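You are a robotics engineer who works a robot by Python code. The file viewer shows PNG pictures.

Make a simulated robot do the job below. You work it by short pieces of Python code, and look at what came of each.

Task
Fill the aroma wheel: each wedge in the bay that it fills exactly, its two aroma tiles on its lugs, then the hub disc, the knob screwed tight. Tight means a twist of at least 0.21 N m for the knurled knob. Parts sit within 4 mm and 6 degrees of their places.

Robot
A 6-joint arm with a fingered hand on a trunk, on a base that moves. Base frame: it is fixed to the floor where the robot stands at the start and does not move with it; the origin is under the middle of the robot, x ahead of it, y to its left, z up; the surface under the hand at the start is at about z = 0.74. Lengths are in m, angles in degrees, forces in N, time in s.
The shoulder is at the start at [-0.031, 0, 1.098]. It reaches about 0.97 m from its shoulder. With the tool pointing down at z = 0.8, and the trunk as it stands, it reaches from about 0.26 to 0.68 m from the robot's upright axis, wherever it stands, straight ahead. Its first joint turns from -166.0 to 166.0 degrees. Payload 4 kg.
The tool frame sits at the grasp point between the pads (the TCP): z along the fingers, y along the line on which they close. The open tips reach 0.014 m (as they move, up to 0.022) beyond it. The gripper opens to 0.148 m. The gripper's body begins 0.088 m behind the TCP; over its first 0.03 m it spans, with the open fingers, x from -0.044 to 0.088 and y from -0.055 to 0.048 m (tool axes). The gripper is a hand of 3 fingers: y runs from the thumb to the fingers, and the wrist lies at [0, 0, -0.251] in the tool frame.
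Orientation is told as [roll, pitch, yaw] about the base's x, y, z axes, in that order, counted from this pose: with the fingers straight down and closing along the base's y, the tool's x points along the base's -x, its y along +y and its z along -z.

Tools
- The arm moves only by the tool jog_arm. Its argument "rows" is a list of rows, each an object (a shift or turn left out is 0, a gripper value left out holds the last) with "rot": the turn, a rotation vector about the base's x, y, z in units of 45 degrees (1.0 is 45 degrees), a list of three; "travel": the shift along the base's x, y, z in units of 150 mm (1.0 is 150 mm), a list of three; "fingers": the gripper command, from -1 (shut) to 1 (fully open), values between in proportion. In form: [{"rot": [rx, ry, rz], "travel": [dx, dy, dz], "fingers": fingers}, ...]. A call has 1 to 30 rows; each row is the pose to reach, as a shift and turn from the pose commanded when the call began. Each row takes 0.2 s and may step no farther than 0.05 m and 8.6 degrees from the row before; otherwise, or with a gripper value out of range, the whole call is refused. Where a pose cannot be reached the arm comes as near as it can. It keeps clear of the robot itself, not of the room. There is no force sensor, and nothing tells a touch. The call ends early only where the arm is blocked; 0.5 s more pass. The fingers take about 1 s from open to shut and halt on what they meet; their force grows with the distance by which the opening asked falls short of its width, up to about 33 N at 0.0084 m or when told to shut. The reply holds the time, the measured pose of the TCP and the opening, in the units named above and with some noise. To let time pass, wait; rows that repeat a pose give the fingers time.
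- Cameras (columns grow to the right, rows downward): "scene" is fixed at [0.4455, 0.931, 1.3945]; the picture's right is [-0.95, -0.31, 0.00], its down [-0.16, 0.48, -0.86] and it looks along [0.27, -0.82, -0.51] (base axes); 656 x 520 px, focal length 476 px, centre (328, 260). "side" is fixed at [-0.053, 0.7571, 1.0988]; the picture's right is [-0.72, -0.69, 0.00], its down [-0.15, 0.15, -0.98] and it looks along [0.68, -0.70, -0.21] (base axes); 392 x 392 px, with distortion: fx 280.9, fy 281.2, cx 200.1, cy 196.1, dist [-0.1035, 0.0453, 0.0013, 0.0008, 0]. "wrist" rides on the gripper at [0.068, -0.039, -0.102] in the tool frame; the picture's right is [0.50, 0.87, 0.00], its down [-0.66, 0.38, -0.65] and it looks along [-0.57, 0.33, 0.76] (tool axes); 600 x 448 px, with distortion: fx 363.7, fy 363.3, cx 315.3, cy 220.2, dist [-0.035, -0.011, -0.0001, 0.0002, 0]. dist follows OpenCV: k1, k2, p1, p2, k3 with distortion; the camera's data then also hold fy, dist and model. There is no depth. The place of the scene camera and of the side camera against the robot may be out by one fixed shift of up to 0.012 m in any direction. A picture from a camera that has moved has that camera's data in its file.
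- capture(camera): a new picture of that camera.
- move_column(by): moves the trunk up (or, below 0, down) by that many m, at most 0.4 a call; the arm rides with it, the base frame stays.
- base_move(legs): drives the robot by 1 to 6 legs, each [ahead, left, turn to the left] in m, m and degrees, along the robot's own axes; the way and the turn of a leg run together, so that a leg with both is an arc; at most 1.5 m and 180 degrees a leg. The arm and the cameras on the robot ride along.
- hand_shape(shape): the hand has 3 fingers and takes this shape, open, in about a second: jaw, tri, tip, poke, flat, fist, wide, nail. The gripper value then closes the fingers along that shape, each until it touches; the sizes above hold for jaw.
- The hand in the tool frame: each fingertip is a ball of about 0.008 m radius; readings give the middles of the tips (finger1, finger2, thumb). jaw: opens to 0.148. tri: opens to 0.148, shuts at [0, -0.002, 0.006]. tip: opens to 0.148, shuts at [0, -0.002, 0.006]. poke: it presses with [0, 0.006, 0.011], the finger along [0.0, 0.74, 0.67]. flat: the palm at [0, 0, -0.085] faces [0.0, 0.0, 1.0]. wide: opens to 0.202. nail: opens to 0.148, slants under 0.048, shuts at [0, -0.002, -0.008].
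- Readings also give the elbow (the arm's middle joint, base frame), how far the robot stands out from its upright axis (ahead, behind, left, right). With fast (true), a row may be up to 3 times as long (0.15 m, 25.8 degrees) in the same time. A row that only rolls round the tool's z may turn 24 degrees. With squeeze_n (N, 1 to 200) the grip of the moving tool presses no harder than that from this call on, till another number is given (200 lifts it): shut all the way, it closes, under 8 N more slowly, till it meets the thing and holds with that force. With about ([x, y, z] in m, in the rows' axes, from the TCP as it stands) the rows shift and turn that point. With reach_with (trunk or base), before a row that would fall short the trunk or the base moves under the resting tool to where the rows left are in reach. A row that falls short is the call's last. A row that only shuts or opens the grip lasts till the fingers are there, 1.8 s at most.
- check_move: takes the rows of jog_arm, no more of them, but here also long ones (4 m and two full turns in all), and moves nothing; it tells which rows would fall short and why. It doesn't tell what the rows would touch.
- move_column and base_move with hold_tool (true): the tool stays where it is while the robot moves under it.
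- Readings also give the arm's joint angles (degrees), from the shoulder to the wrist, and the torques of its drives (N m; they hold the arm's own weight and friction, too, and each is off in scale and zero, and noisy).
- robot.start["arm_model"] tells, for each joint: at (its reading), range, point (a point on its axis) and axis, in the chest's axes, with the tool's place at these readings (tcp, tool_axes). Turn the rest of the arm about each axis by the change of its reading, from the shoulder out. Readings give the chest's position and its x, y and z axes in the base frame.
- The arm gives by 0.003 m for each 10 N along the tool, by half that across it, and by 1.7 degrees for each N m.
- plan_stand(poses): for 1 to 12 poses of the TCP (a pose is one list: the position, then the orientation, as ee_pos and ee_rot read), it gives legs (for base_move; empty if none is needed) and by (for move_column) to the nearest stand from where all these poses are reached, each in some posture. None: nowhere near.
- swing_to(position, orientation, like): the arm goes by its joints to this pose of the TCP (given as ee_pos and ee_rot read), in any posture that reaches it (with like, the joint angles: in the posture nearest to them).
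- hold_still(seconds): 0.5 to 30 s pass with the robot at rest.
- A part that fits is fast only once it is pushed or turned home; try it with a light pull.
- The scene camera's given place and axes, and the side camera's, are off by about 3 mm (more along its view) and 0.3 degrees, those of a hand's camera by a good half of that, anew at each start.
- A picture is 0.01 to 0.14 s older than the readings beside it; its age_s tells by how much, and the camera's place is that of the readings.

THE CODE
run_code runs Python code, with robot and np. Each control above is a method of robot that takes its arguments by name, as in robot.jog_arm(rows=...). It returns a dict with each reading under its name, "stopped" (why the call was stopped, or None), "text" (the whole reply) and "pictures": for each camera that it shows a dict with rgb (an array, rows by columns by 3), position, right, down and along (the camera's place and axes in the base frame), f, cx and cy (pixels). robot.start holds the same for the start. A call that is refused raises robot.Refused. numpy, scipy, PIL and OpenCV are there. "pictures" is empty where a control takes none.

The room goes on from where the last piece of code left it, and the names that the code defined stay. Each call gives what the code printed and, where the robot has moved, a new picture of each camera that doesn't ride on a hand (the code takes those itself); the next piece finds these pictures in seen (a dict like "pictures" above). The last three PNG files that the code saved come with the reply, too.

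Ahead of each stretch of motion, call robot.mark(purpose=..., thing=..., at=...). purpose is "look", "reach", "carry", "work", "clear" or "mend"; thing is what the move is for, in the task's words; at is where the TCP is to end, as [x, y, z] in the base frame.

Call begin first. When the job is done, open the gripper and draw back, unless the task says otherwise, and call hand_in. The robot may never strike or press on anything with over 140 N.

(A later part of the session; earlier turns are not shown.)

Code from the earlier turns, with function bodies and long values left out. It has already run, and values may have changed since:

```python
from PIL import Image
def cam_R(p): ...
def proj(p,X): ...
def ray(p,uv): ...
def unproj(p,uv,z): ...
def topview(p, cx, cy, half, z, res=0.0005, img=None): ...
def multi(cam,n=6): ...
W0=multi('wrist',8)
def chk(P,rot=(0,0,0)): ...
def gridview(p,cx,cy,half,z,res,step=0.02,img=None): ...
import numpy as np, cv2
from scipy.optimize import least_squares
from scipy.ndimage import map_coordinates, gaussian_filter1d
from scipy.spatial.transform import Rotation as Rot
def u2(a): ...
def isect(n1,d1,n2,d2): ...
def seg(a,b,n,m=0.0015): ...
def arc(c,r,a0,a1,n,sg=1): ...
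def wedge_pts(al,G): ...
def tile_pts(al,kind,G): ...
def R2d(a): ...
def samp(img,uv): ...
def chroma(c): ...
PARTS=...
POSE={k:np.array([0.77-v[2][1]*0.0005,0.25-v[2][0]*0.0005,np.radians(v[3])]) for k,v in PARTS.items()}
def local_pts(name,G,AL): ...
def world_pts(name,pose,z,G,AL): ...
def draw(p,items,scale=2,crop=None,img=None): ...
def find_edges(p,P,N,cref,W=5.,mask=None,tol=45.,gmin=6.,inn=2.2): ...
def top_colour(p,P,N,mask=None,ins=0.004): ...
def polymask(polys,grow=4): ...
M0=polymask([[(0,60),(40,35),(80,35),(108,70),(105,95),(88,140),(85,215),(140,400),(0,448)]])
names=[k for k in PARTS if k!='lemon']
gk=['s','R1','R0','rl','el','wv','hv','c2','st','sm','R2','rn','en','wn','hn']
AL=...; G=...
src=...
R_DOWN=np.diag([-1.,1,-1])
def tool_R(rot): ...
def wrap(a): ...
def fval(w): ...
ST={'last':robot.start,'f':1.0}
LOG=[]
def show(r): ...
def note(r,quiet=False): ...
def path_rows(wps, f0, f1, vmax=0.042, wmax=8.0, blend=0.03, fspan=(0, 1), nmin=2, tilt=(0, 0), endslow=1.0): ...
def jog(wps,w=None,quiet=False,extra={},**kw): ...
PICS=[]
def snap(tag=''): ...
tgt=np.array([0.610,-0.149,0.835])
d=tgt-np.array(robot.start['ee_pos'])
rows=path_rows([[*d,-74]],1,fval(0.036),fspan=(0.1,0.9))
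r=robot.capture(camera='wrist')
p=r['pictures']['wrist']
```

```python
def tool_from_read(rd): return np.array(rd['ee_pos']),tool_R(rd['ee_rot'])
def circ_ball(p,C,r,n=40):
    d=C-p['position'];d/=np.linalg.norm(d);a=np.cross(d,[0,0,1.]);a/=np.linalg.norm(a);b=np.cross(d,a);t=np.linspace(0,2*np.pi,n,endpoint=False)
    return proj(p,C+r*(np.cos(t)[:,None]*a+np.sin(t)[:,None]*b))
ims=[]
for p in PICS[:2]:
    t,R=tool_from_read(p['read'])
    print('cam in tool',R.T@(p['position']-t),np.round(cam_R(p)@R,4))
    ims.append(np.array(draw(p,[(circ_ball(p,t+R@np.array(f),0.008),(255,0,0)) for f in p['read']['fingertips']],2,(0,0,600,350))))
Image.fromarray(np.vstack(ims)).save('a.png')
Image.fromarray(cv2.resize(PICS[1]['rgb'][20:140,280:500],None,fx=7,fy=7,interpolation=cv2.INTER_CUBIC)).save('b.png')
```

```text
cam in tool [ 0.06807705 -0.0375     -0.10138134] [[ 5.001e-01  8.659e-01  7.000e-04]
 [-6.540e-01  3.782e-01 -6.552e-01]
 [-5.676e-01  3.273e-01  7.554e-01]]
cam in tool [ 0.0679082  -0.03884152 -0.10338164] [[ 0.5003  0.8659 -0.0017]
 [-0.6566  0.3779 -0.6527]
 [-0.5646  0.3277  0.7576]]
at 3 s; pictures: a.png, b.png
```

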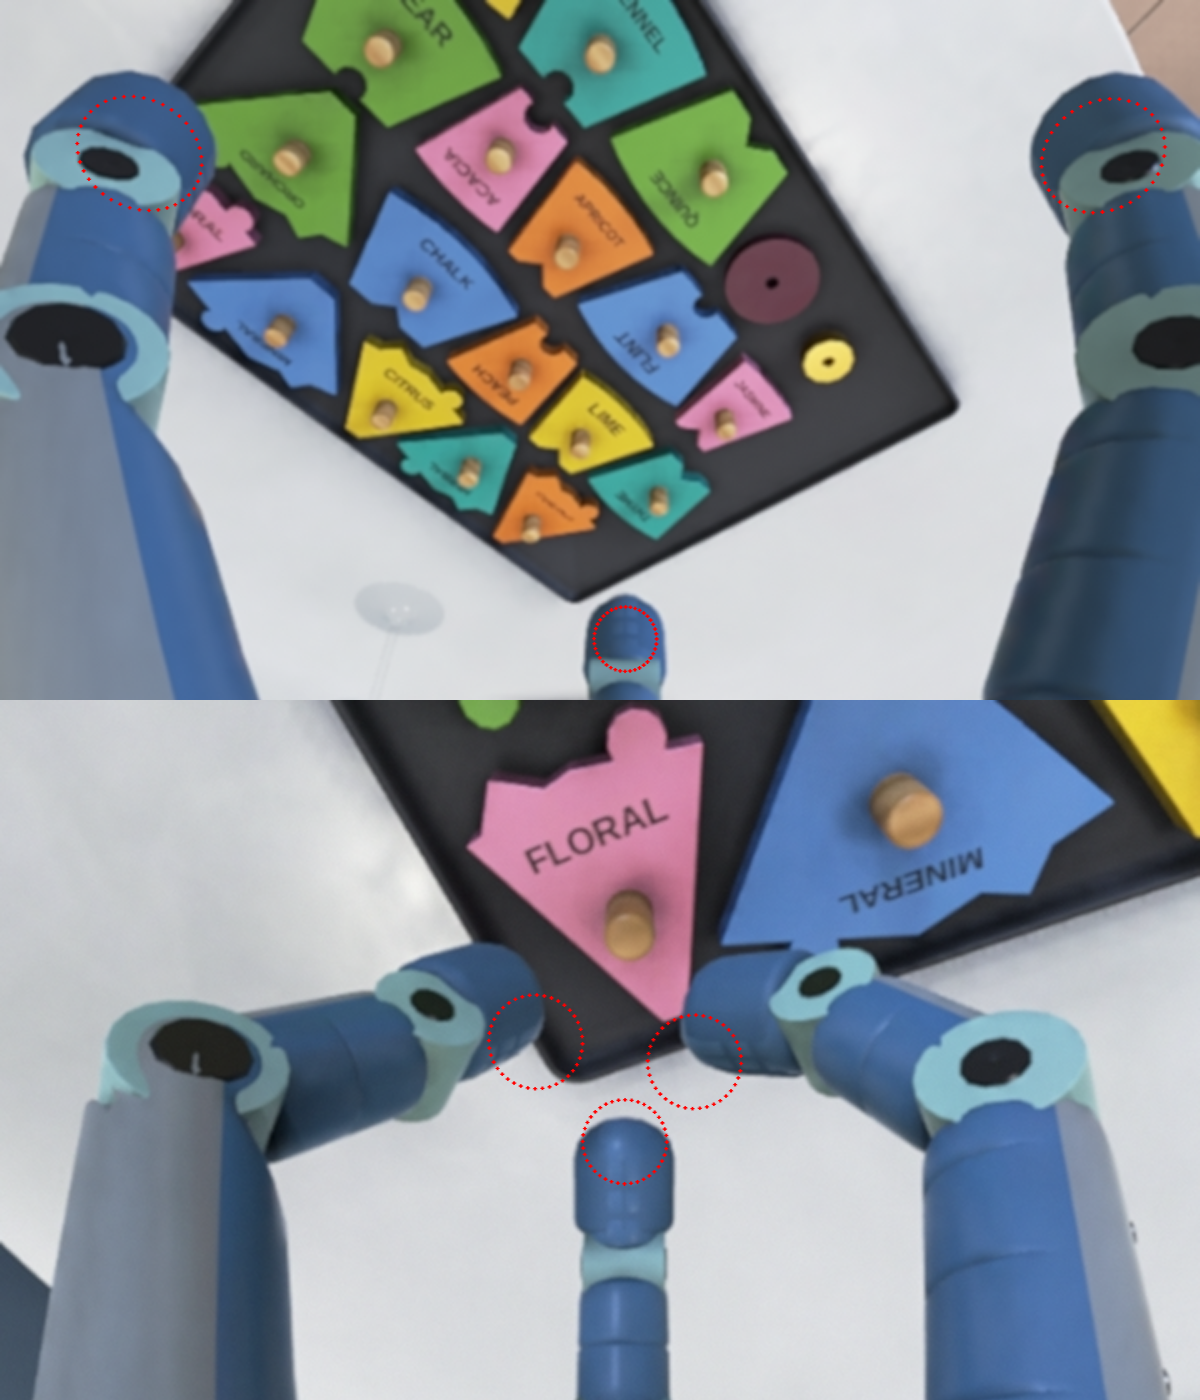

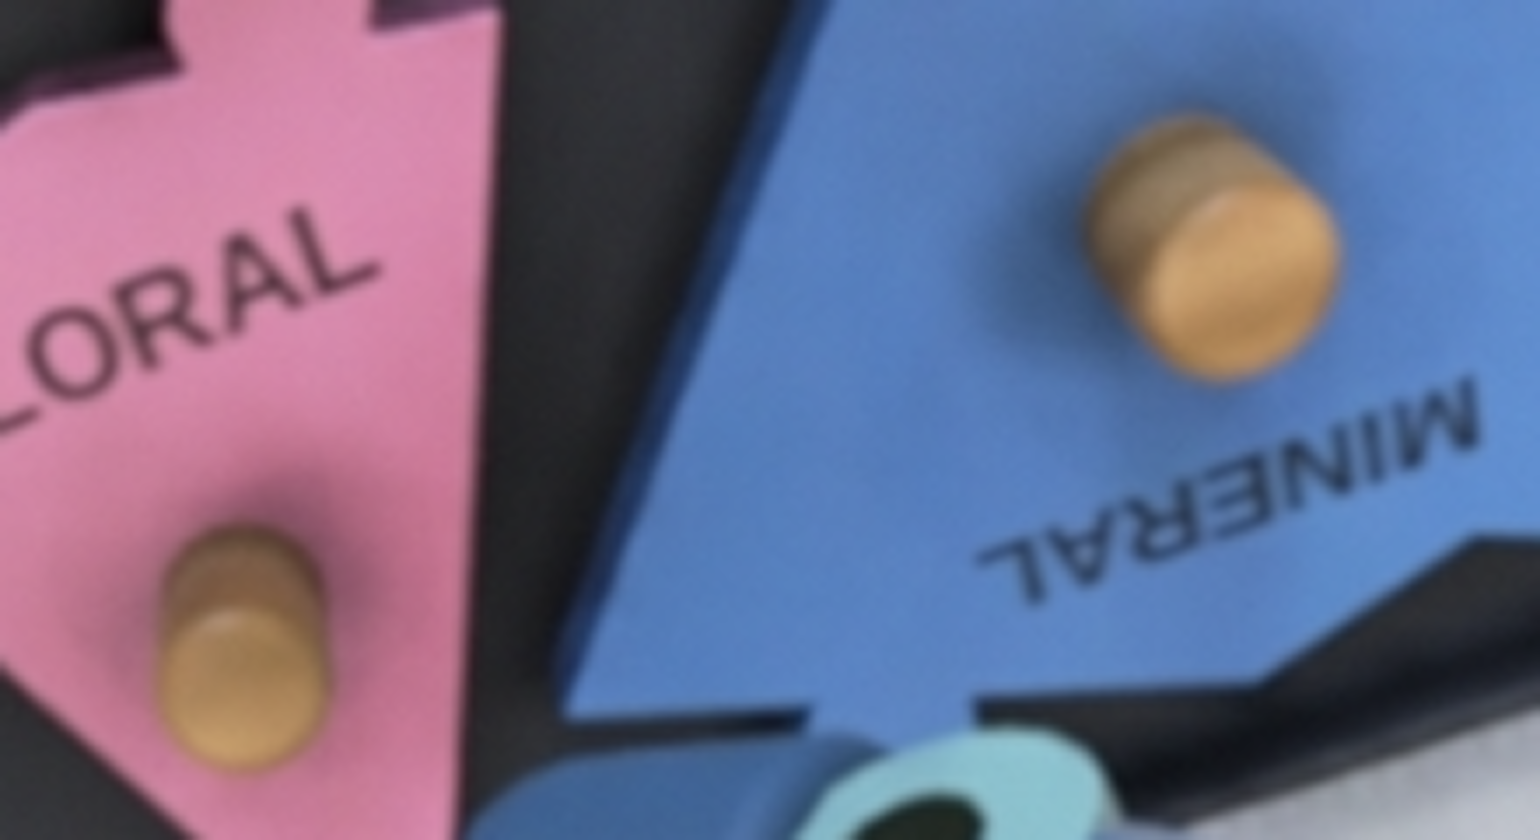

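```python
r=note(robot.hold_still(seconds=0.5))
p=snap('hover floral 2');print({a:b for a,b in p.items() if a not in('rgb','read')})
t,R=tool_from_read(p['read'])
print('cam in tool',R.T@(p['position']-t),np.round(cam_R(p)@R,4))
draw(p,[(circ_ball(p,t+R@np.array(f),0.008),(255,0,0)) for f in p['read']['fingertips']],2).save('a.png')
```

```text
{'stopped': None, 'time': 3.4, 'ee_pos': [0.6099, -0.1485, 0.8345], 'ee_rot': [0.1, 0.1, -73.9], 'grip_width': 0.0366, 'robot x, y, heading': [-0.0009, -0.0029, -0.1]}
 j [13.2, 53.0, 0.0, 61.5, 2.6, 56.9, -30.6] tq [-1.01, -22.81, 0.21, -5.55, -0.1, -0.02, 0.25] tips [[0.0221, 0.013, 0.0059], [-0.0222, 0.0127, 0.0057], [0.0002, -0.0263, 0.0059]]
{'position': array([ 0.5536, -0.0943,  0.9378]), 'right': array([0.6921, 0.7218, 0.0027]), 'down': array([ 0.5458, -0.5258,  0.6524]), 'along': array([ 0.4724, -0.45  , -0.7579]), 'f': 363.7, 'cx': 315.3, 'cy': 220.2, 'fy': 363.3, 'dist': array([-0.035 , -0.011 , -0.0001,  0.0002,  0.    ]), 'model': 'radial', 'age_s': 0.108, 'tag': 'hover floral 2'}
cam in tool [ 0.06786723 -0.03888127 -0.10324972] [[ 5.016e-01  8.651e-01 -3.000e-04]
 [-6.554e-01  3.797e-01 -6.529e-01]
 [-5.647e-01  3.278e-01  7.575e-01]]
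at 3 s; pictures: scene, side, a.png
```

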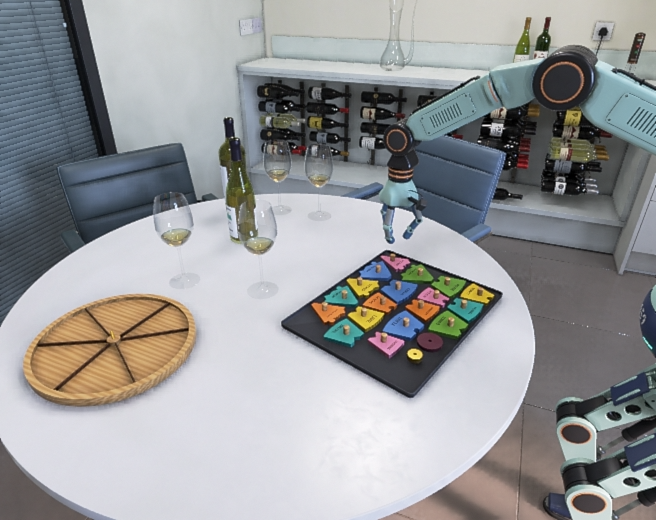

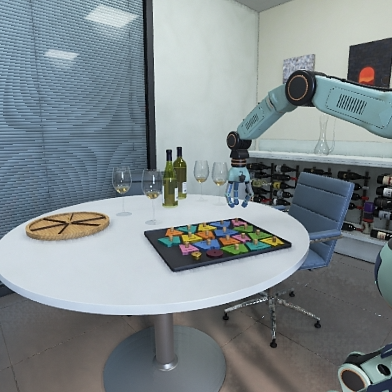

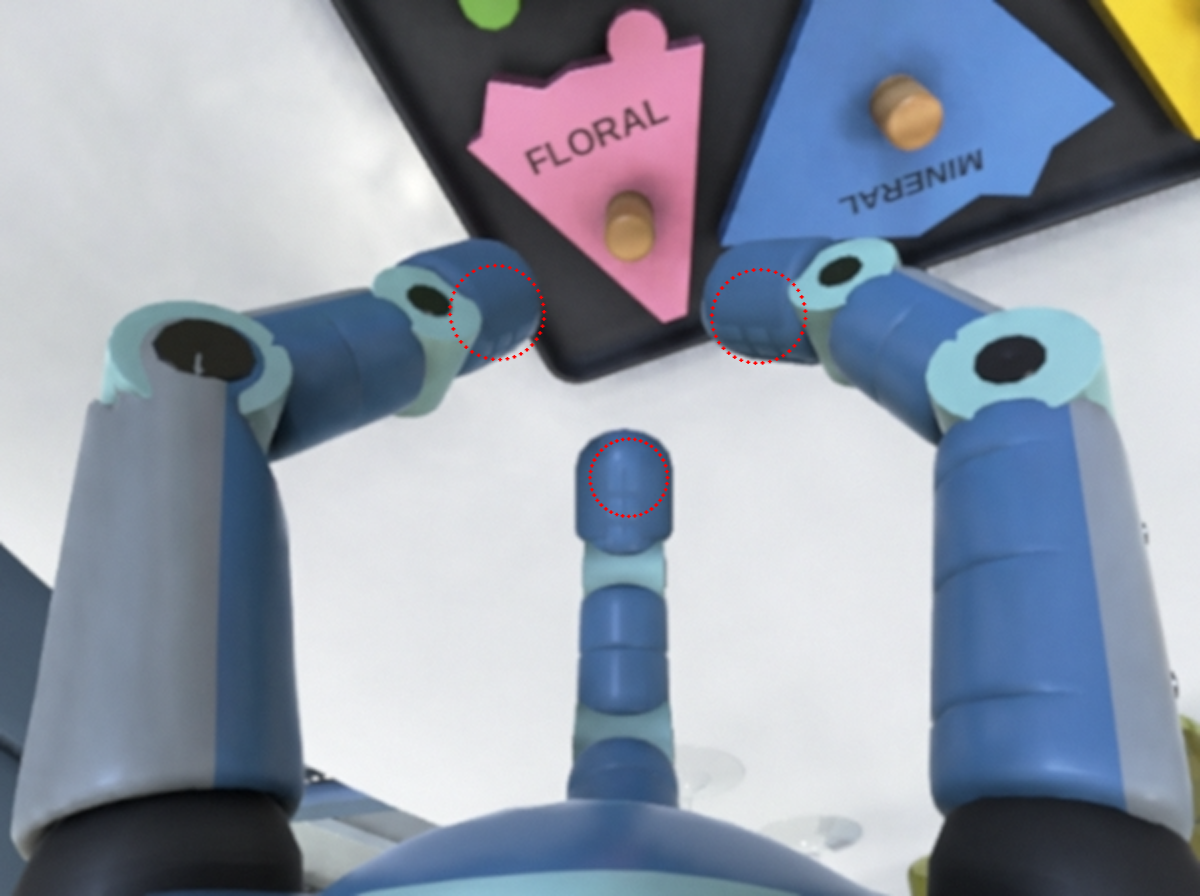

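```python
MH=polymask([[(200,133),(235,118),(258,122),(272,150),(268,172),(230,190),(220,208),(195,208),(135,230),(152,400),(152,448),(0,448),(5,410),(42,200),(55,160),(95,148),(130,153),(185,142)],
[(350,150),(360,122),(400,117),(440,118),(450,133),(500,155),(540,155),(552,200),(600,420),(600,448),(463,448),(465,225),(415,190),(385,182),(358,172)],
[(287,230),(300,215),(325,215),(338,230),(340,400),(283,400)],[(150,448),(230,410),(310,398),(400,412),(465,448)]],5)
PICS[2]['mask']=MH;PICS[1]['mask']=MH
src=r'''
def adj(p,dx):
    # camera moved by dx[:3] (world) and turned by dx[3:] (world, rad)
    q={k:p[k] for k in ('f','fy','cx','cy','dist','rgb') if k in p}
    if '_f' in p: q['_f']=p['_f']
    R=Rot.from_rotvec(dx[3:6]).as_matrix()
    q['position']=p['position']+dx[:3]
    for k in ('right','down','along'): q[k]=R@p[k]
    return q
def visible(p,P):
    c=(P-p['position'])@cam_R(p).T
    return (c[:,2]>0.02)&(abs(c[:,0]/c[:,2])<0.95)&(abs(c[:,1]/c[:,2])<0.7)
'''
open('geo.py','a').write(src); exec(src)
AL=dict(pink=45.,orange=51.,yellow=57.,teal=63.,green=69.,blue=75.)
views=[PICS[0],PICS[2]];ZT=0.752;DX=np.zeros((2,6));bias=0.0
for it,Wd in enumerate((6,4,2.5,2)):
    obs={}
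    for vi,p in enumerate(views):
        q=adj(p,DX[vi])
        for k in names:
            P,N=world_pts(k,POSE[k],ZT,G,AL);vis=visible(q,P)
            if vis.sum()<8: continue
            c=top_colour(q,P[vis],N[vis],p['mask'])
            if c is None: continue
            E,m,ok=find_edges(q,P,N,c,Wd,p['mask']);ok&=vis
            if ok.sum()>=8: obs[vi,k]=(E,m,ok)
    x0=np.r_[[G[a] for a in gk],np.concatenate([POSE[k] for k in names]),DX.ravel(),ZT,bias]
    def unpack(x):
        g=dict(G);g.update(zip(gk,x));po={k:x[len(gk)+3*i:len(gk)+3*i+3] for i,k in enumerate(names)};return g,po,x[-14:-2].reshape(2,6),x[-2],x[-1]
    def res(x):
        g,po,dx,z,b=unpack(x);R=[];qs=[adj(p,d) for p,d in zip(views,dx)];Pw={k:world_pts(k,po[k],z,g,AL)[0] for k in names}
        for (vi,k),(E,m,ok) in obs.items():
            R.append((((proj(qs[vi],Pw[k])-E)*m).sum(1)+b)[ok])
        R.append((dx/np.array([1e-3]*3+[0.002]*3)).ravel()*0.3)
        return np.concatenate(R)
    s=least_squares(res,x0,loss='soft_l1',f_scale=0.3,x_scale=np.r_[[1e-3]*len(gk),[1e-3,1e-3,0.02]*len(names),([1e-3]*3+[0.003]*3)*2,1e-3,0.3],max_nfev=15)
    G,po,DX,ZT,bias=unpack(s.x);POSE.update(po)
    print(np.median(abs(s.fun)),len(s.fun),ZT,bias)
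print({k:round(float(v)*1000,2) for k,v in G.items()});print(np.round(DX*1000,2))
q=adj(PICS[2],DX[1])
def peg_rings(q,xy,z,r,h,n=24):
    t=np.linspace(0,2*np.pi,n,endpoint=False);U=np.c_[np.cos(t),np.sin(t),0*t]
    return [proj(q,np.r_[xy,z]+r*U),proj(q,np.r_[xy,z+h]+r*U)]
it=[(proj(q,world_pts(k,POSE[k],ZT,G,AL)[0]),(255,255,255)) for k in ('floral','mineral')]
for k in ('floral','mineral'): it+=[(u,(255,0,0)) for u in peg_rings(q,POSE[k][:2],ZT,0.006,0.016)]
it+=[(proj(q,world_pts(k,POSE[k],ZT-0.008,G,AL)[0]),(0,255,0)) for k in ('floral','mineral')]
draw(q,it,6,(225,0,500,170)).save('a.png')
print(POSE['floral'],POSE['mineral'])
```

```text
0.06766106713198677 1330 0.7530055876476305 0.3931059760213325
0.06619641576759458 1336 0.7529795032774917 0.3932036865518943
0.0659391412950226 1335 0.7530011122529016 0.39588197347899784
0.06621431899890151 1335 0.7530012159565893 0.39596254273807047
{'s': 2.22, 'R1': 87.42, 'c1': 0.3, 'R0': 16.41, 'c0': 0.0, 'rl': 6.63, 'el': 3.19, 'wv': 9.81, 'hv': 8.85, 'c2': -0.54, 'st': 1.95, 'sm': 0.17, 'R2': 147.55, 'rn': 7.55, 'en': 2.2, 'wn': 10.21, 'hn': 9.29, 'pw': 50.0, 'pt': 113.0}
[[-0.38  0.04 -0.5  -0.57 -3.01  0.51]
 [ 0.38 -0.04  0.5   0.25 -0.77 -0.59]]
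[ 0.61095922 -0.14913499  2.76513773] [ 0.63591624 -0.0832591  -0.37556343]
at 3 s; pictures: a.png
```

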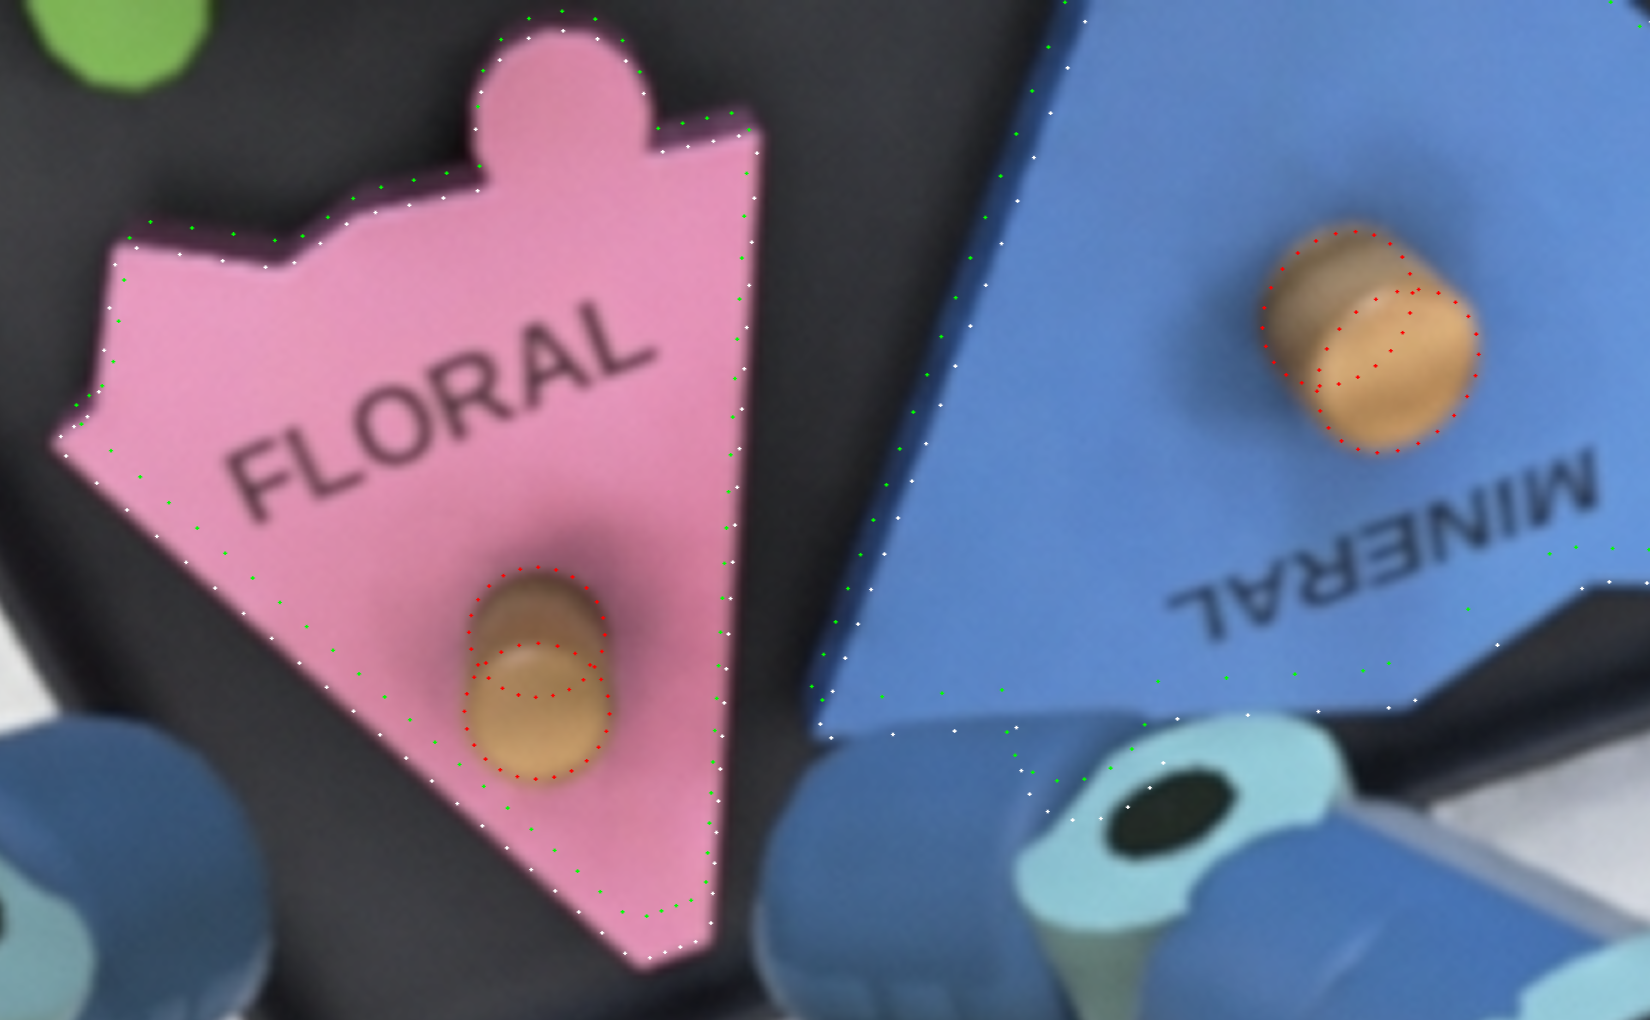

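```python
def grasp(d,dyaw=0,sq=15,quiet=False,vmax=0.03):
    rows=path_rows([[*d,dyaw]],ST['f'],ST['f'],vmax=vmax,endslow=1.3)
    rows.append(dict(rows[-1]));rows.append(dict(rows[-1],fingers=-1.0))
    r=robot.jog_arm(rows=rows,squeeze_n=sq);ST['f']=-1.0
    return note(r,quiet)
r=grasp([0.0012,-0.0001,-0.066])
p=snap('grasp floral');print({a:b for a,b in p.items() if a not in('rgb','read')})
t,R=tool_from_read(p['read'])
print('cam in tool',R.T@(p['position']-t),np.round(cam_R(p)@R,4))
draw(p,[(circ_ball(p,t+R@np.array(f),0.008),(255,0,0)) for f in p['read']['fingertips']]+[(proj(p,world_pts('floral',POSE['floral'],ZT,G,AL)[0]),(255,255,255))],2).save('a.png')
```

```text
{'stopped': None, 'time': 5.2, 'ee_pos': [0.6104, -0.1487, 0.7689], 'ee_rot': [0.1, 0.1, -73.9], 'grip_width': 0.024, 'robot x, y, heading': [-0.0009, -0.0029, -0.1]}
 j [13.1, 59.6, 0.0, 59.6, 2.7, 52.2, -30.8] tq [-1.03, -22.28, 0.43, -5.03, -0.08, 0.02, 0.3] tips [[0.0209, 0.0119, 0.0056], [-0.0154, 0.0097, 0.0064], [-0.0005, -0.0183, 0.0057]]
{'position': array([ 0.5524, -0.0946,  0.8709]), 'right': array([0.6934, 0.7206, 0.0018]), 'down': array([ 0.5448, -0.5259,  0.6532]), 'along': array([ 0.4716, -0.452 , -0.7572]), 'f': 363.7, 'cx': 315.3, 'cy': 220.2, 'fy': 363.3, 'dist': array([-0.035 , -0.011 , -0.0001,  0.0002,  0.    ]), 'model': 'radial', 'age_s': 0.116, 'tag': 'grasp floral'}
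cam in tool [ 0.06824032 -0.04054459 -0.10195197] [[ 5.000e-01  8.660e-01  6.000e-04]
 [-6.552e-01  3.787e-01 -6.537e-01]
 [-5.664e-01  3.264e-01  7.568e-01]]
at 5 s; pictures: scene, side, a.png
```

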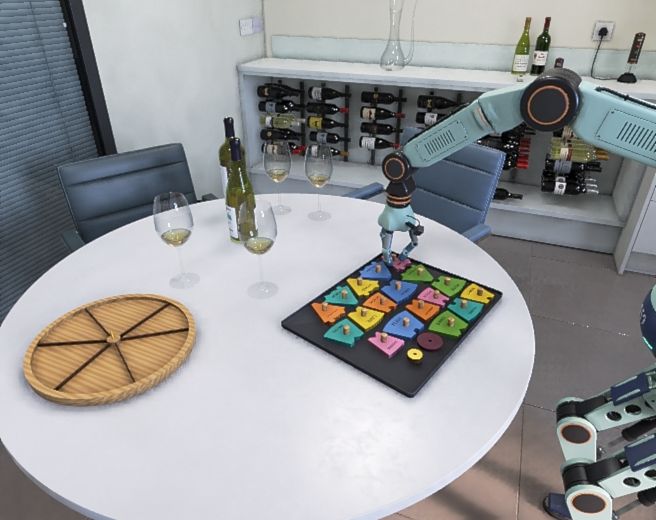

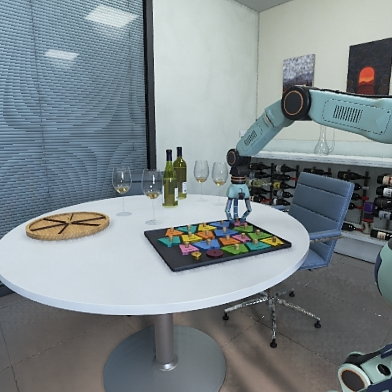

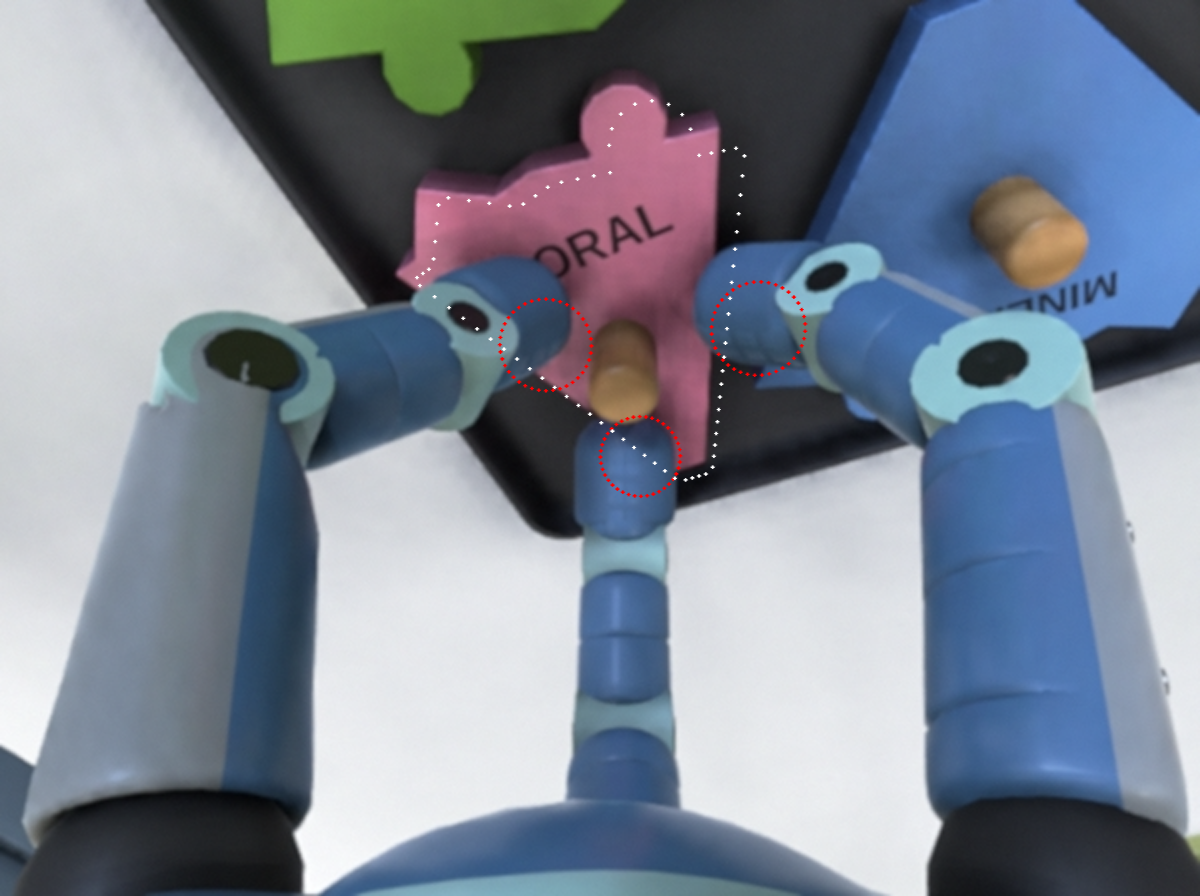

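```python
def fit_cam(p,ks,mask,z=None,Ws=(10,6,3,2),poses=None):
    z=ZT if z is None else z;dx=np.zeros(6);poses=poses or POSE
    for Wd in Ws:
        q=adj(p,dx);ob=[]
        for k in ks:
            P,N=world_pts(k,poses[k],z,G,AL);vis=visible(q,P)
            if vis.sum()<6: continue
            c=top_colour(q,P[vis],N[vis],mask)
            if c is None: continue
            E,m,ok=find_edges(q,P,N,c,Wd,mask);ok&=vis;ob.append((P[ok],E[ok],m[ok]))
        P,E,m=[np.vstack(a) for a in zip(*ob)]
        s=least_squares(lambda x:np.r_[((proj(adj(p,x),P)-E)*m).sum(1)+bias,x/np.array([3e-3]*3+[0.003]*3)*0.3],dx,loss='soft_l1',f_scale=0.3,x_scale=[1e-3]*3+[3e-3]*3);dx=s.x
    return dx,np.median(abs(s.fun)),len(P)
p=PICS[-1]
MG=polymask([[(205,145),(245,127),(275,133),(288,160),(280,180),(245,200),(235,216),(155,235),(158,448),(0,448),(12,410),(68,200),(80,165),(110,155),(150,160)],
[(347,150),(360,122),(400,117),(440,118),(450,133),(500,155),(540,155),(552,200),(600,420),(600,448),(463,448),(460,225),(415,195),(385,187),(355,172)],
[(287,225),(300,208),(325,208),(338,225),(340,400),(283,400)],[(150,448),(230,410),(310,398),(400,412),(465,448)]],5)
for ks in (['mineral','orchard'],['floral']):
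    o=fit_cam(p,ks,MG,Ws=(16,10,6,3,2));print(ks,np.round(o[0]*1000,2),o[1:])
o=fit_cam(p,['mineral','orchard'],MG,Ws=(16,10,6,3,2));q=adj(p,o[0])
draw(q,[(proj(q,world_pts(k,POSE[k],ZT,G,AL)[0]),(255,255,255)) for k in ('floral','mineral','orchard')],3,(150,0,600,280)).save('a.png')
Image.fromarray(np.hstack([cv2.resize(seen['scene']['rgb'][215:285,370:440],None,fx=11,fy=11,interpolation=cv2.INTER_CUBIC),cv2.resize(seen['side']['rgb'][190:240,212:262],(770,770),interpolation=cv2.INTER_CUBIC)])).save('b.png')
```

```text
['mineral', 'orchard'] [ 1.46 -0.02  1.53 -1.38 -1.3   1.02] (np.float64(0.11794669829660104), 42)
['floral'] [  5.26   2.76   1.57  -0.5   -0.56 -36.13] (np.float64(0.12723121466878412), 43)
at 5 s; pictures: a.png, b.png
```

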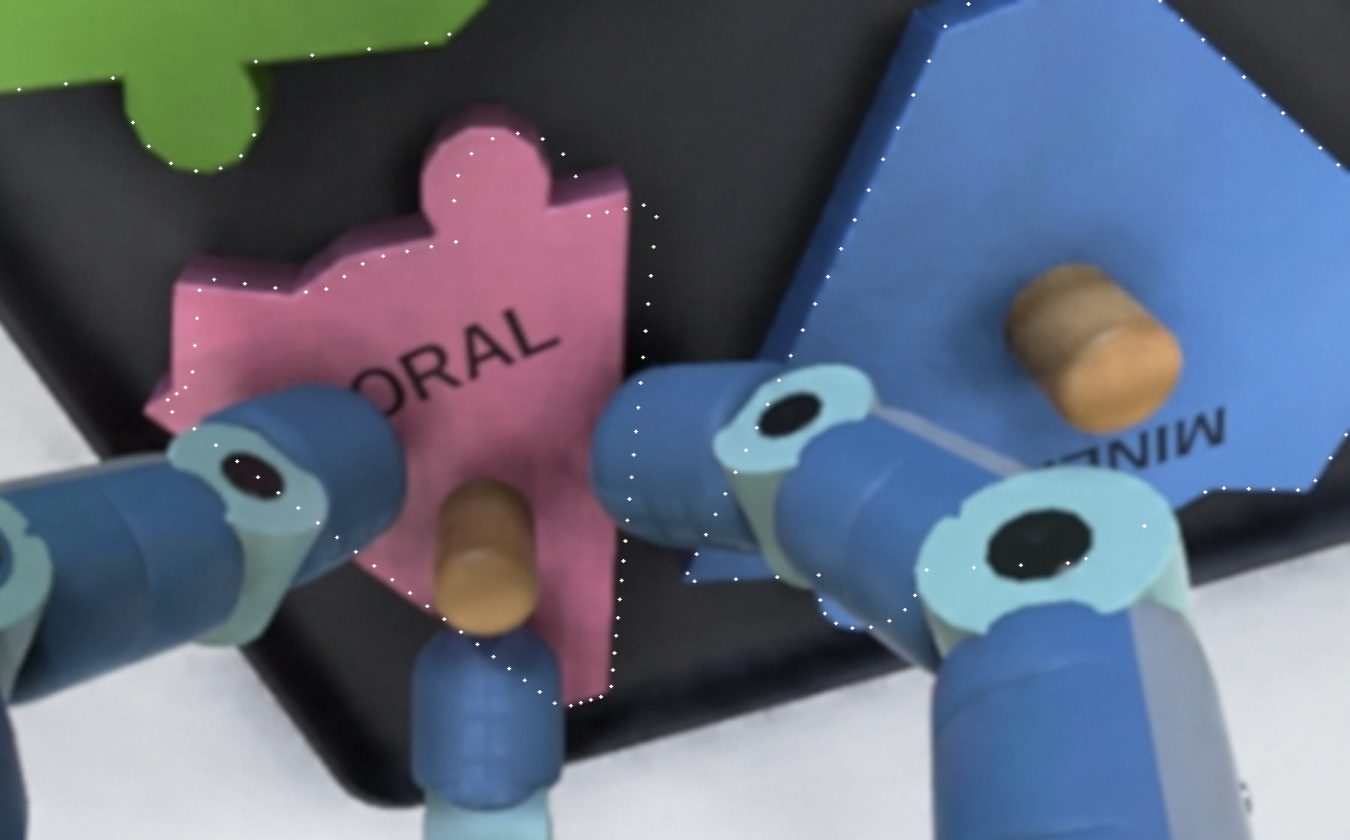

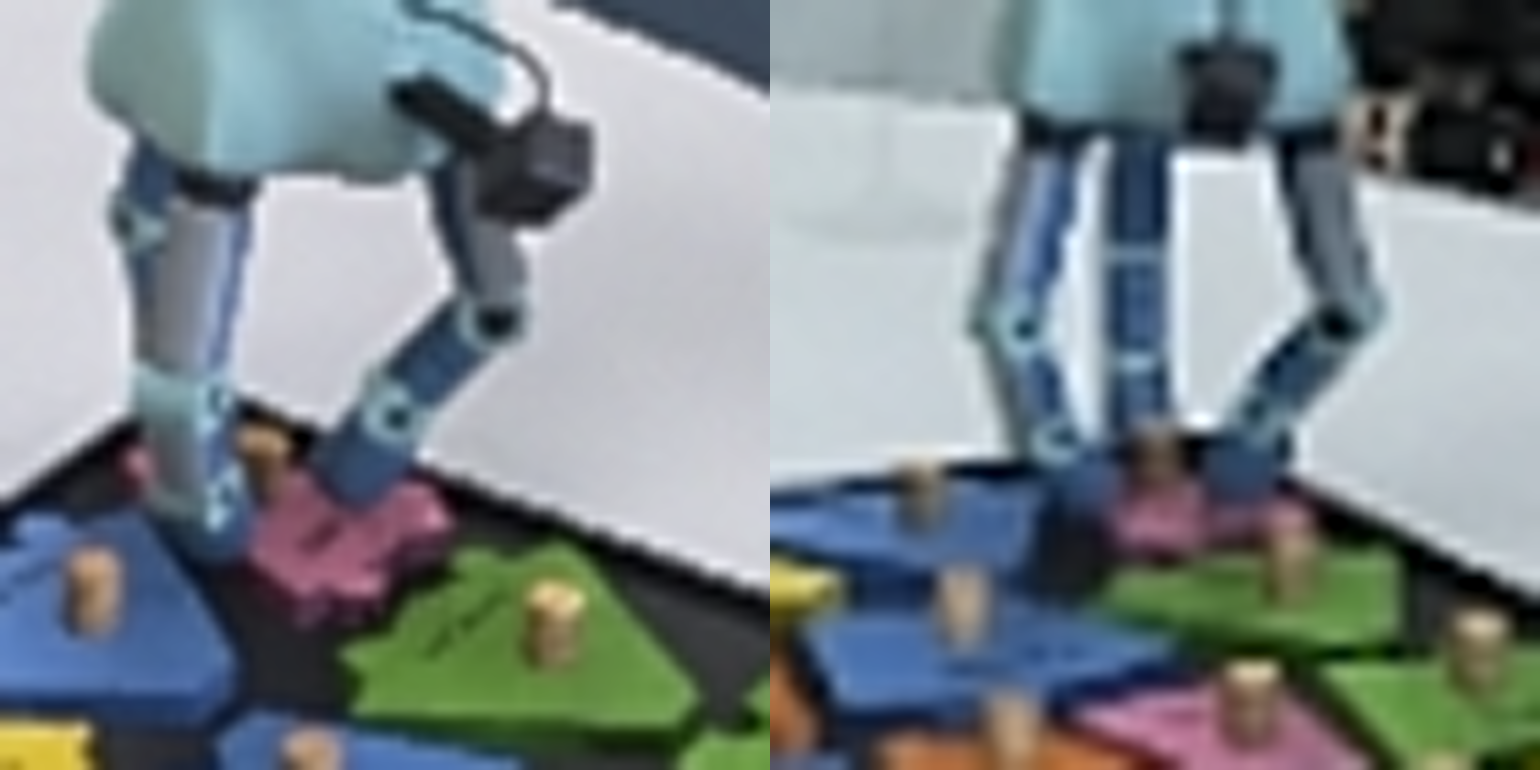

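```python
r=note(robot.hold_still(seconds=0.5))
p=snap('grasp floral 2');print({a:b for a,b in p.items() if a not in('rgb','read')})
o=fit_cam(p,['mineral','orchard'],MG,Ws=(16,10,6,3,2));q=adj(p,o[0]);print(np.round(o[0]*1000,2),q['position'])
draw(q,[(proj(q,world_pts(k,POSE[k],ZT,G,AL)[0]),(255,255,255)) for k in ('floral','mineral','orchard')],3,(150,0,600,280)).save('a.png')
```

```text
{'stopped': None, 'time': 5.7, 'ee_pos': [0.6093, -0.1489, 0.769], 'ee_rot': [0.1, 0.1, -73.9], 'grip_width': 0.0139, 'robot x, y, heading': [-0.0009, -0.0029, -0.1]}
 j [13.1, 59.6, 0.0, 59.6, 2.7, 52.2, -30.7] tq [-1.4, -22.01, 0.16, -4.62, 0.06, -0.05, 0.33] tips [[0.0209, 0.0119, 0.0056], [-0.0118, 0.0075, 0.006], [-0.0004, -0.0126, 0.0062]]
{'position': array([ 0.5523, -0.0947,  0.8714]), 'right': array([0.6933, 0.7206, 0.0015]), 'down': array([ 0.5447, -0.5256,  0.6535]), 'along': array([ 0.4717, -0.4523, -0.7569]), 'f': 363.7, 'cx': 315.3, 'cy': 220.2, 'fy': 363.3, 'dist': array([-0.035 , -0.011 , -0.0001,  0.0002,  0.    ]), 'model': 'radial', 'age_s': 0.124, 'tag': 'grasp floral 2'}
[ 1.54 -0.16  1.27 -1.09 -1.03  0.98] [ 0.55383967 -0.09486453  0.8726728 ]
at 6 s; pictures: scene, side, a.png
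```

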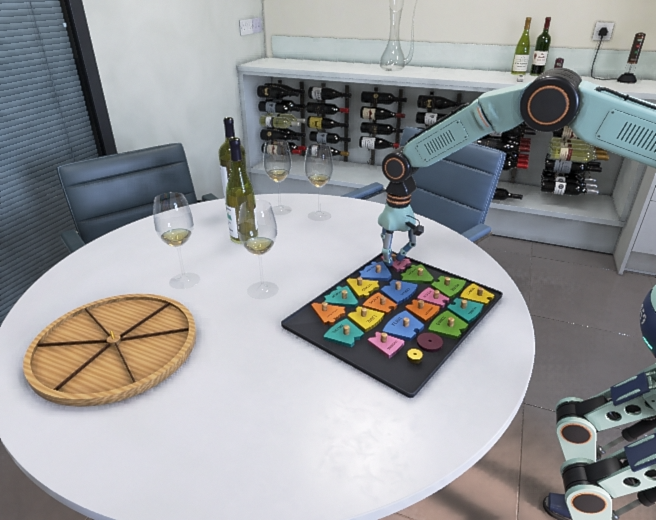

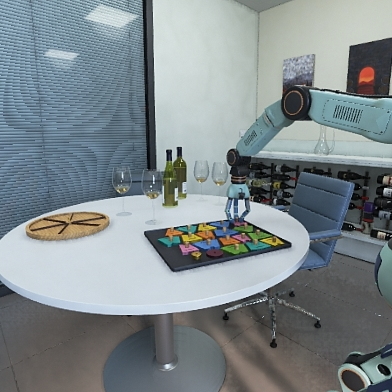

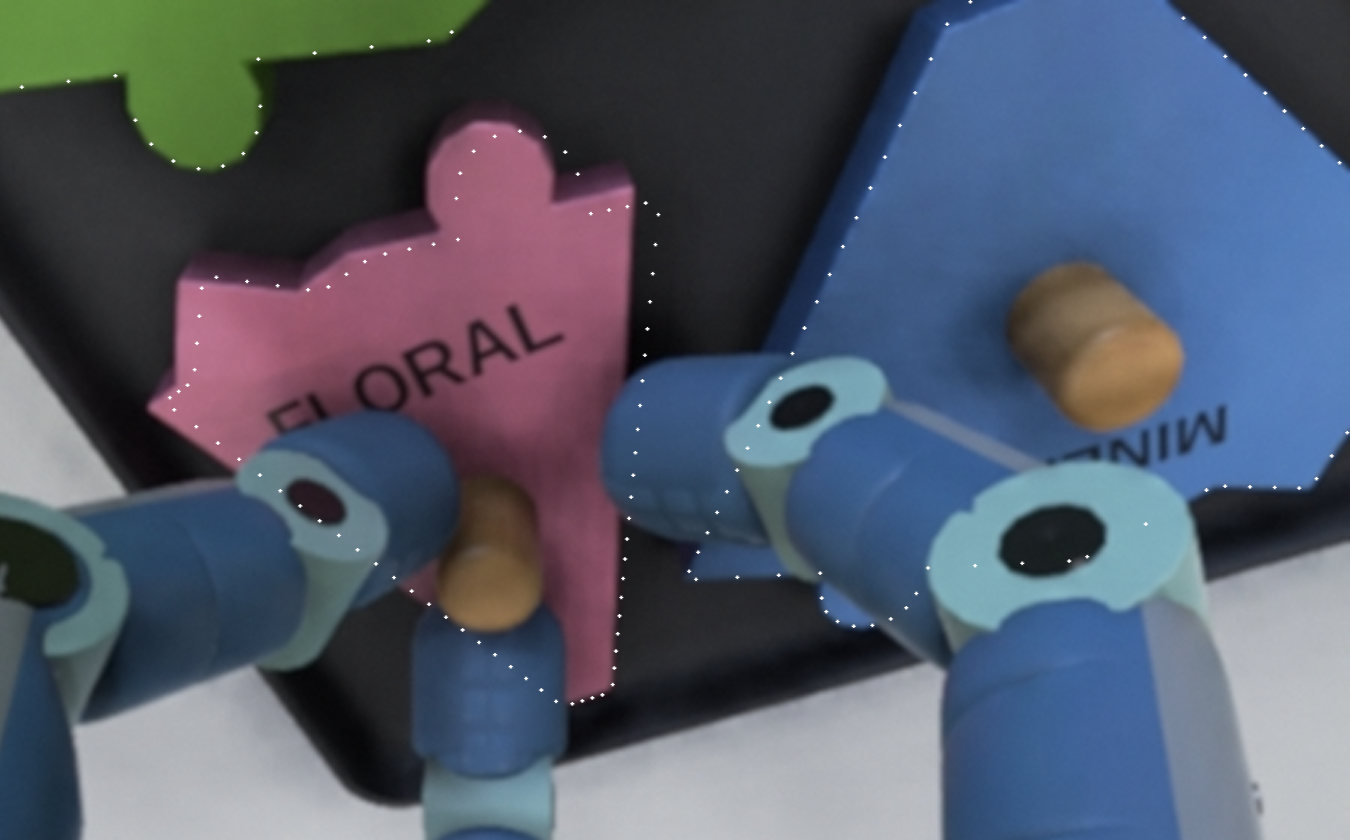

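```python
robot.mark(purpose='mend',thing='FLORAL wedge',at=[0.610,-0.149,0.7715])
up=[0,0,0.0025/0.15]
rows=[{'fingers':fval(0.034)},{'travel':up,'fingers':fval(0.034)},{'travel':up,'fingers':fval(0.034)},{'travel':up,'fingers':-1.0},{'travel':up,'fingers':-1.0}]
r=note(robot.jog_arm(rows=rows,squeeze_n=15))
p=snap('grasp floral 3');print({a:b for a,b in p.items() if a not in('rgb','read')})
o=fit_cam(p,['mineral','orchard'],MG,Ws=(16,10,6,3,2));q=adj(p,o[0]);print(np.round(o[0]*1000,2),q['position'])
draw(q,[(proj(q,world_pts(k,POSE[k],ZT,G,AL)[0]),(255,255,255)) for k in ('floral','mineral','orchard')],2).save('a.png')
Image.fromarray(cv2.resize(p['rgb'][110:280,220:400],None,fx=6,fy=6,interpolation=cv2.INTER_CUBIC)).save('b.png')
```

```text
{'stopped': None, 'time': 8.5, 'ee_pos': [0.61, -0.149, 0.7714], 'ee_rot': [0.1, 0.2, -73.9], 'grip_width': 0.0075, 'robot x, y, heading': [-0.0009, -0.0029, -0.1]}
 j [13.1, 59.3, 0.0, 59.7, 2.7, 52.3, -30.8] tq [-0.92, -22.66, 0.22, -5.7, -0.06, 0.02, 0.27] tips [[0.0108, 0.007, 0.0065], [-0.0071, 0.0037, 0.0057], [-0.0001, -0.0131, 0.0063]]
{'position': array([ 0.5529, -0.0947,  0.8732]), 'right': array([0.6925, 0.7215, 0.0011]), 'down': array([ 0.5462, -0.5253,  0.6525]), 'along': array([ 0.4714, -0.4512, -0.7578]), 'f': 363.7, 'cx': 315.3, 'cy': 220.2, 'fy': 363.3, 'dist': array([-0.035 , -0.011 , -0.0001,  0.0002,  0.    ]), 'model': 'radial', 'age_s': 0.127, 'tag': 'grasp floral 3'}
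[ 1.02 -0.03  1.63 -0.69 -1.27 -0.27] [ 0.55392379 -0.09473079  0.87482652]
at 9 s; pictures: scene, side, a.png, b.png
```

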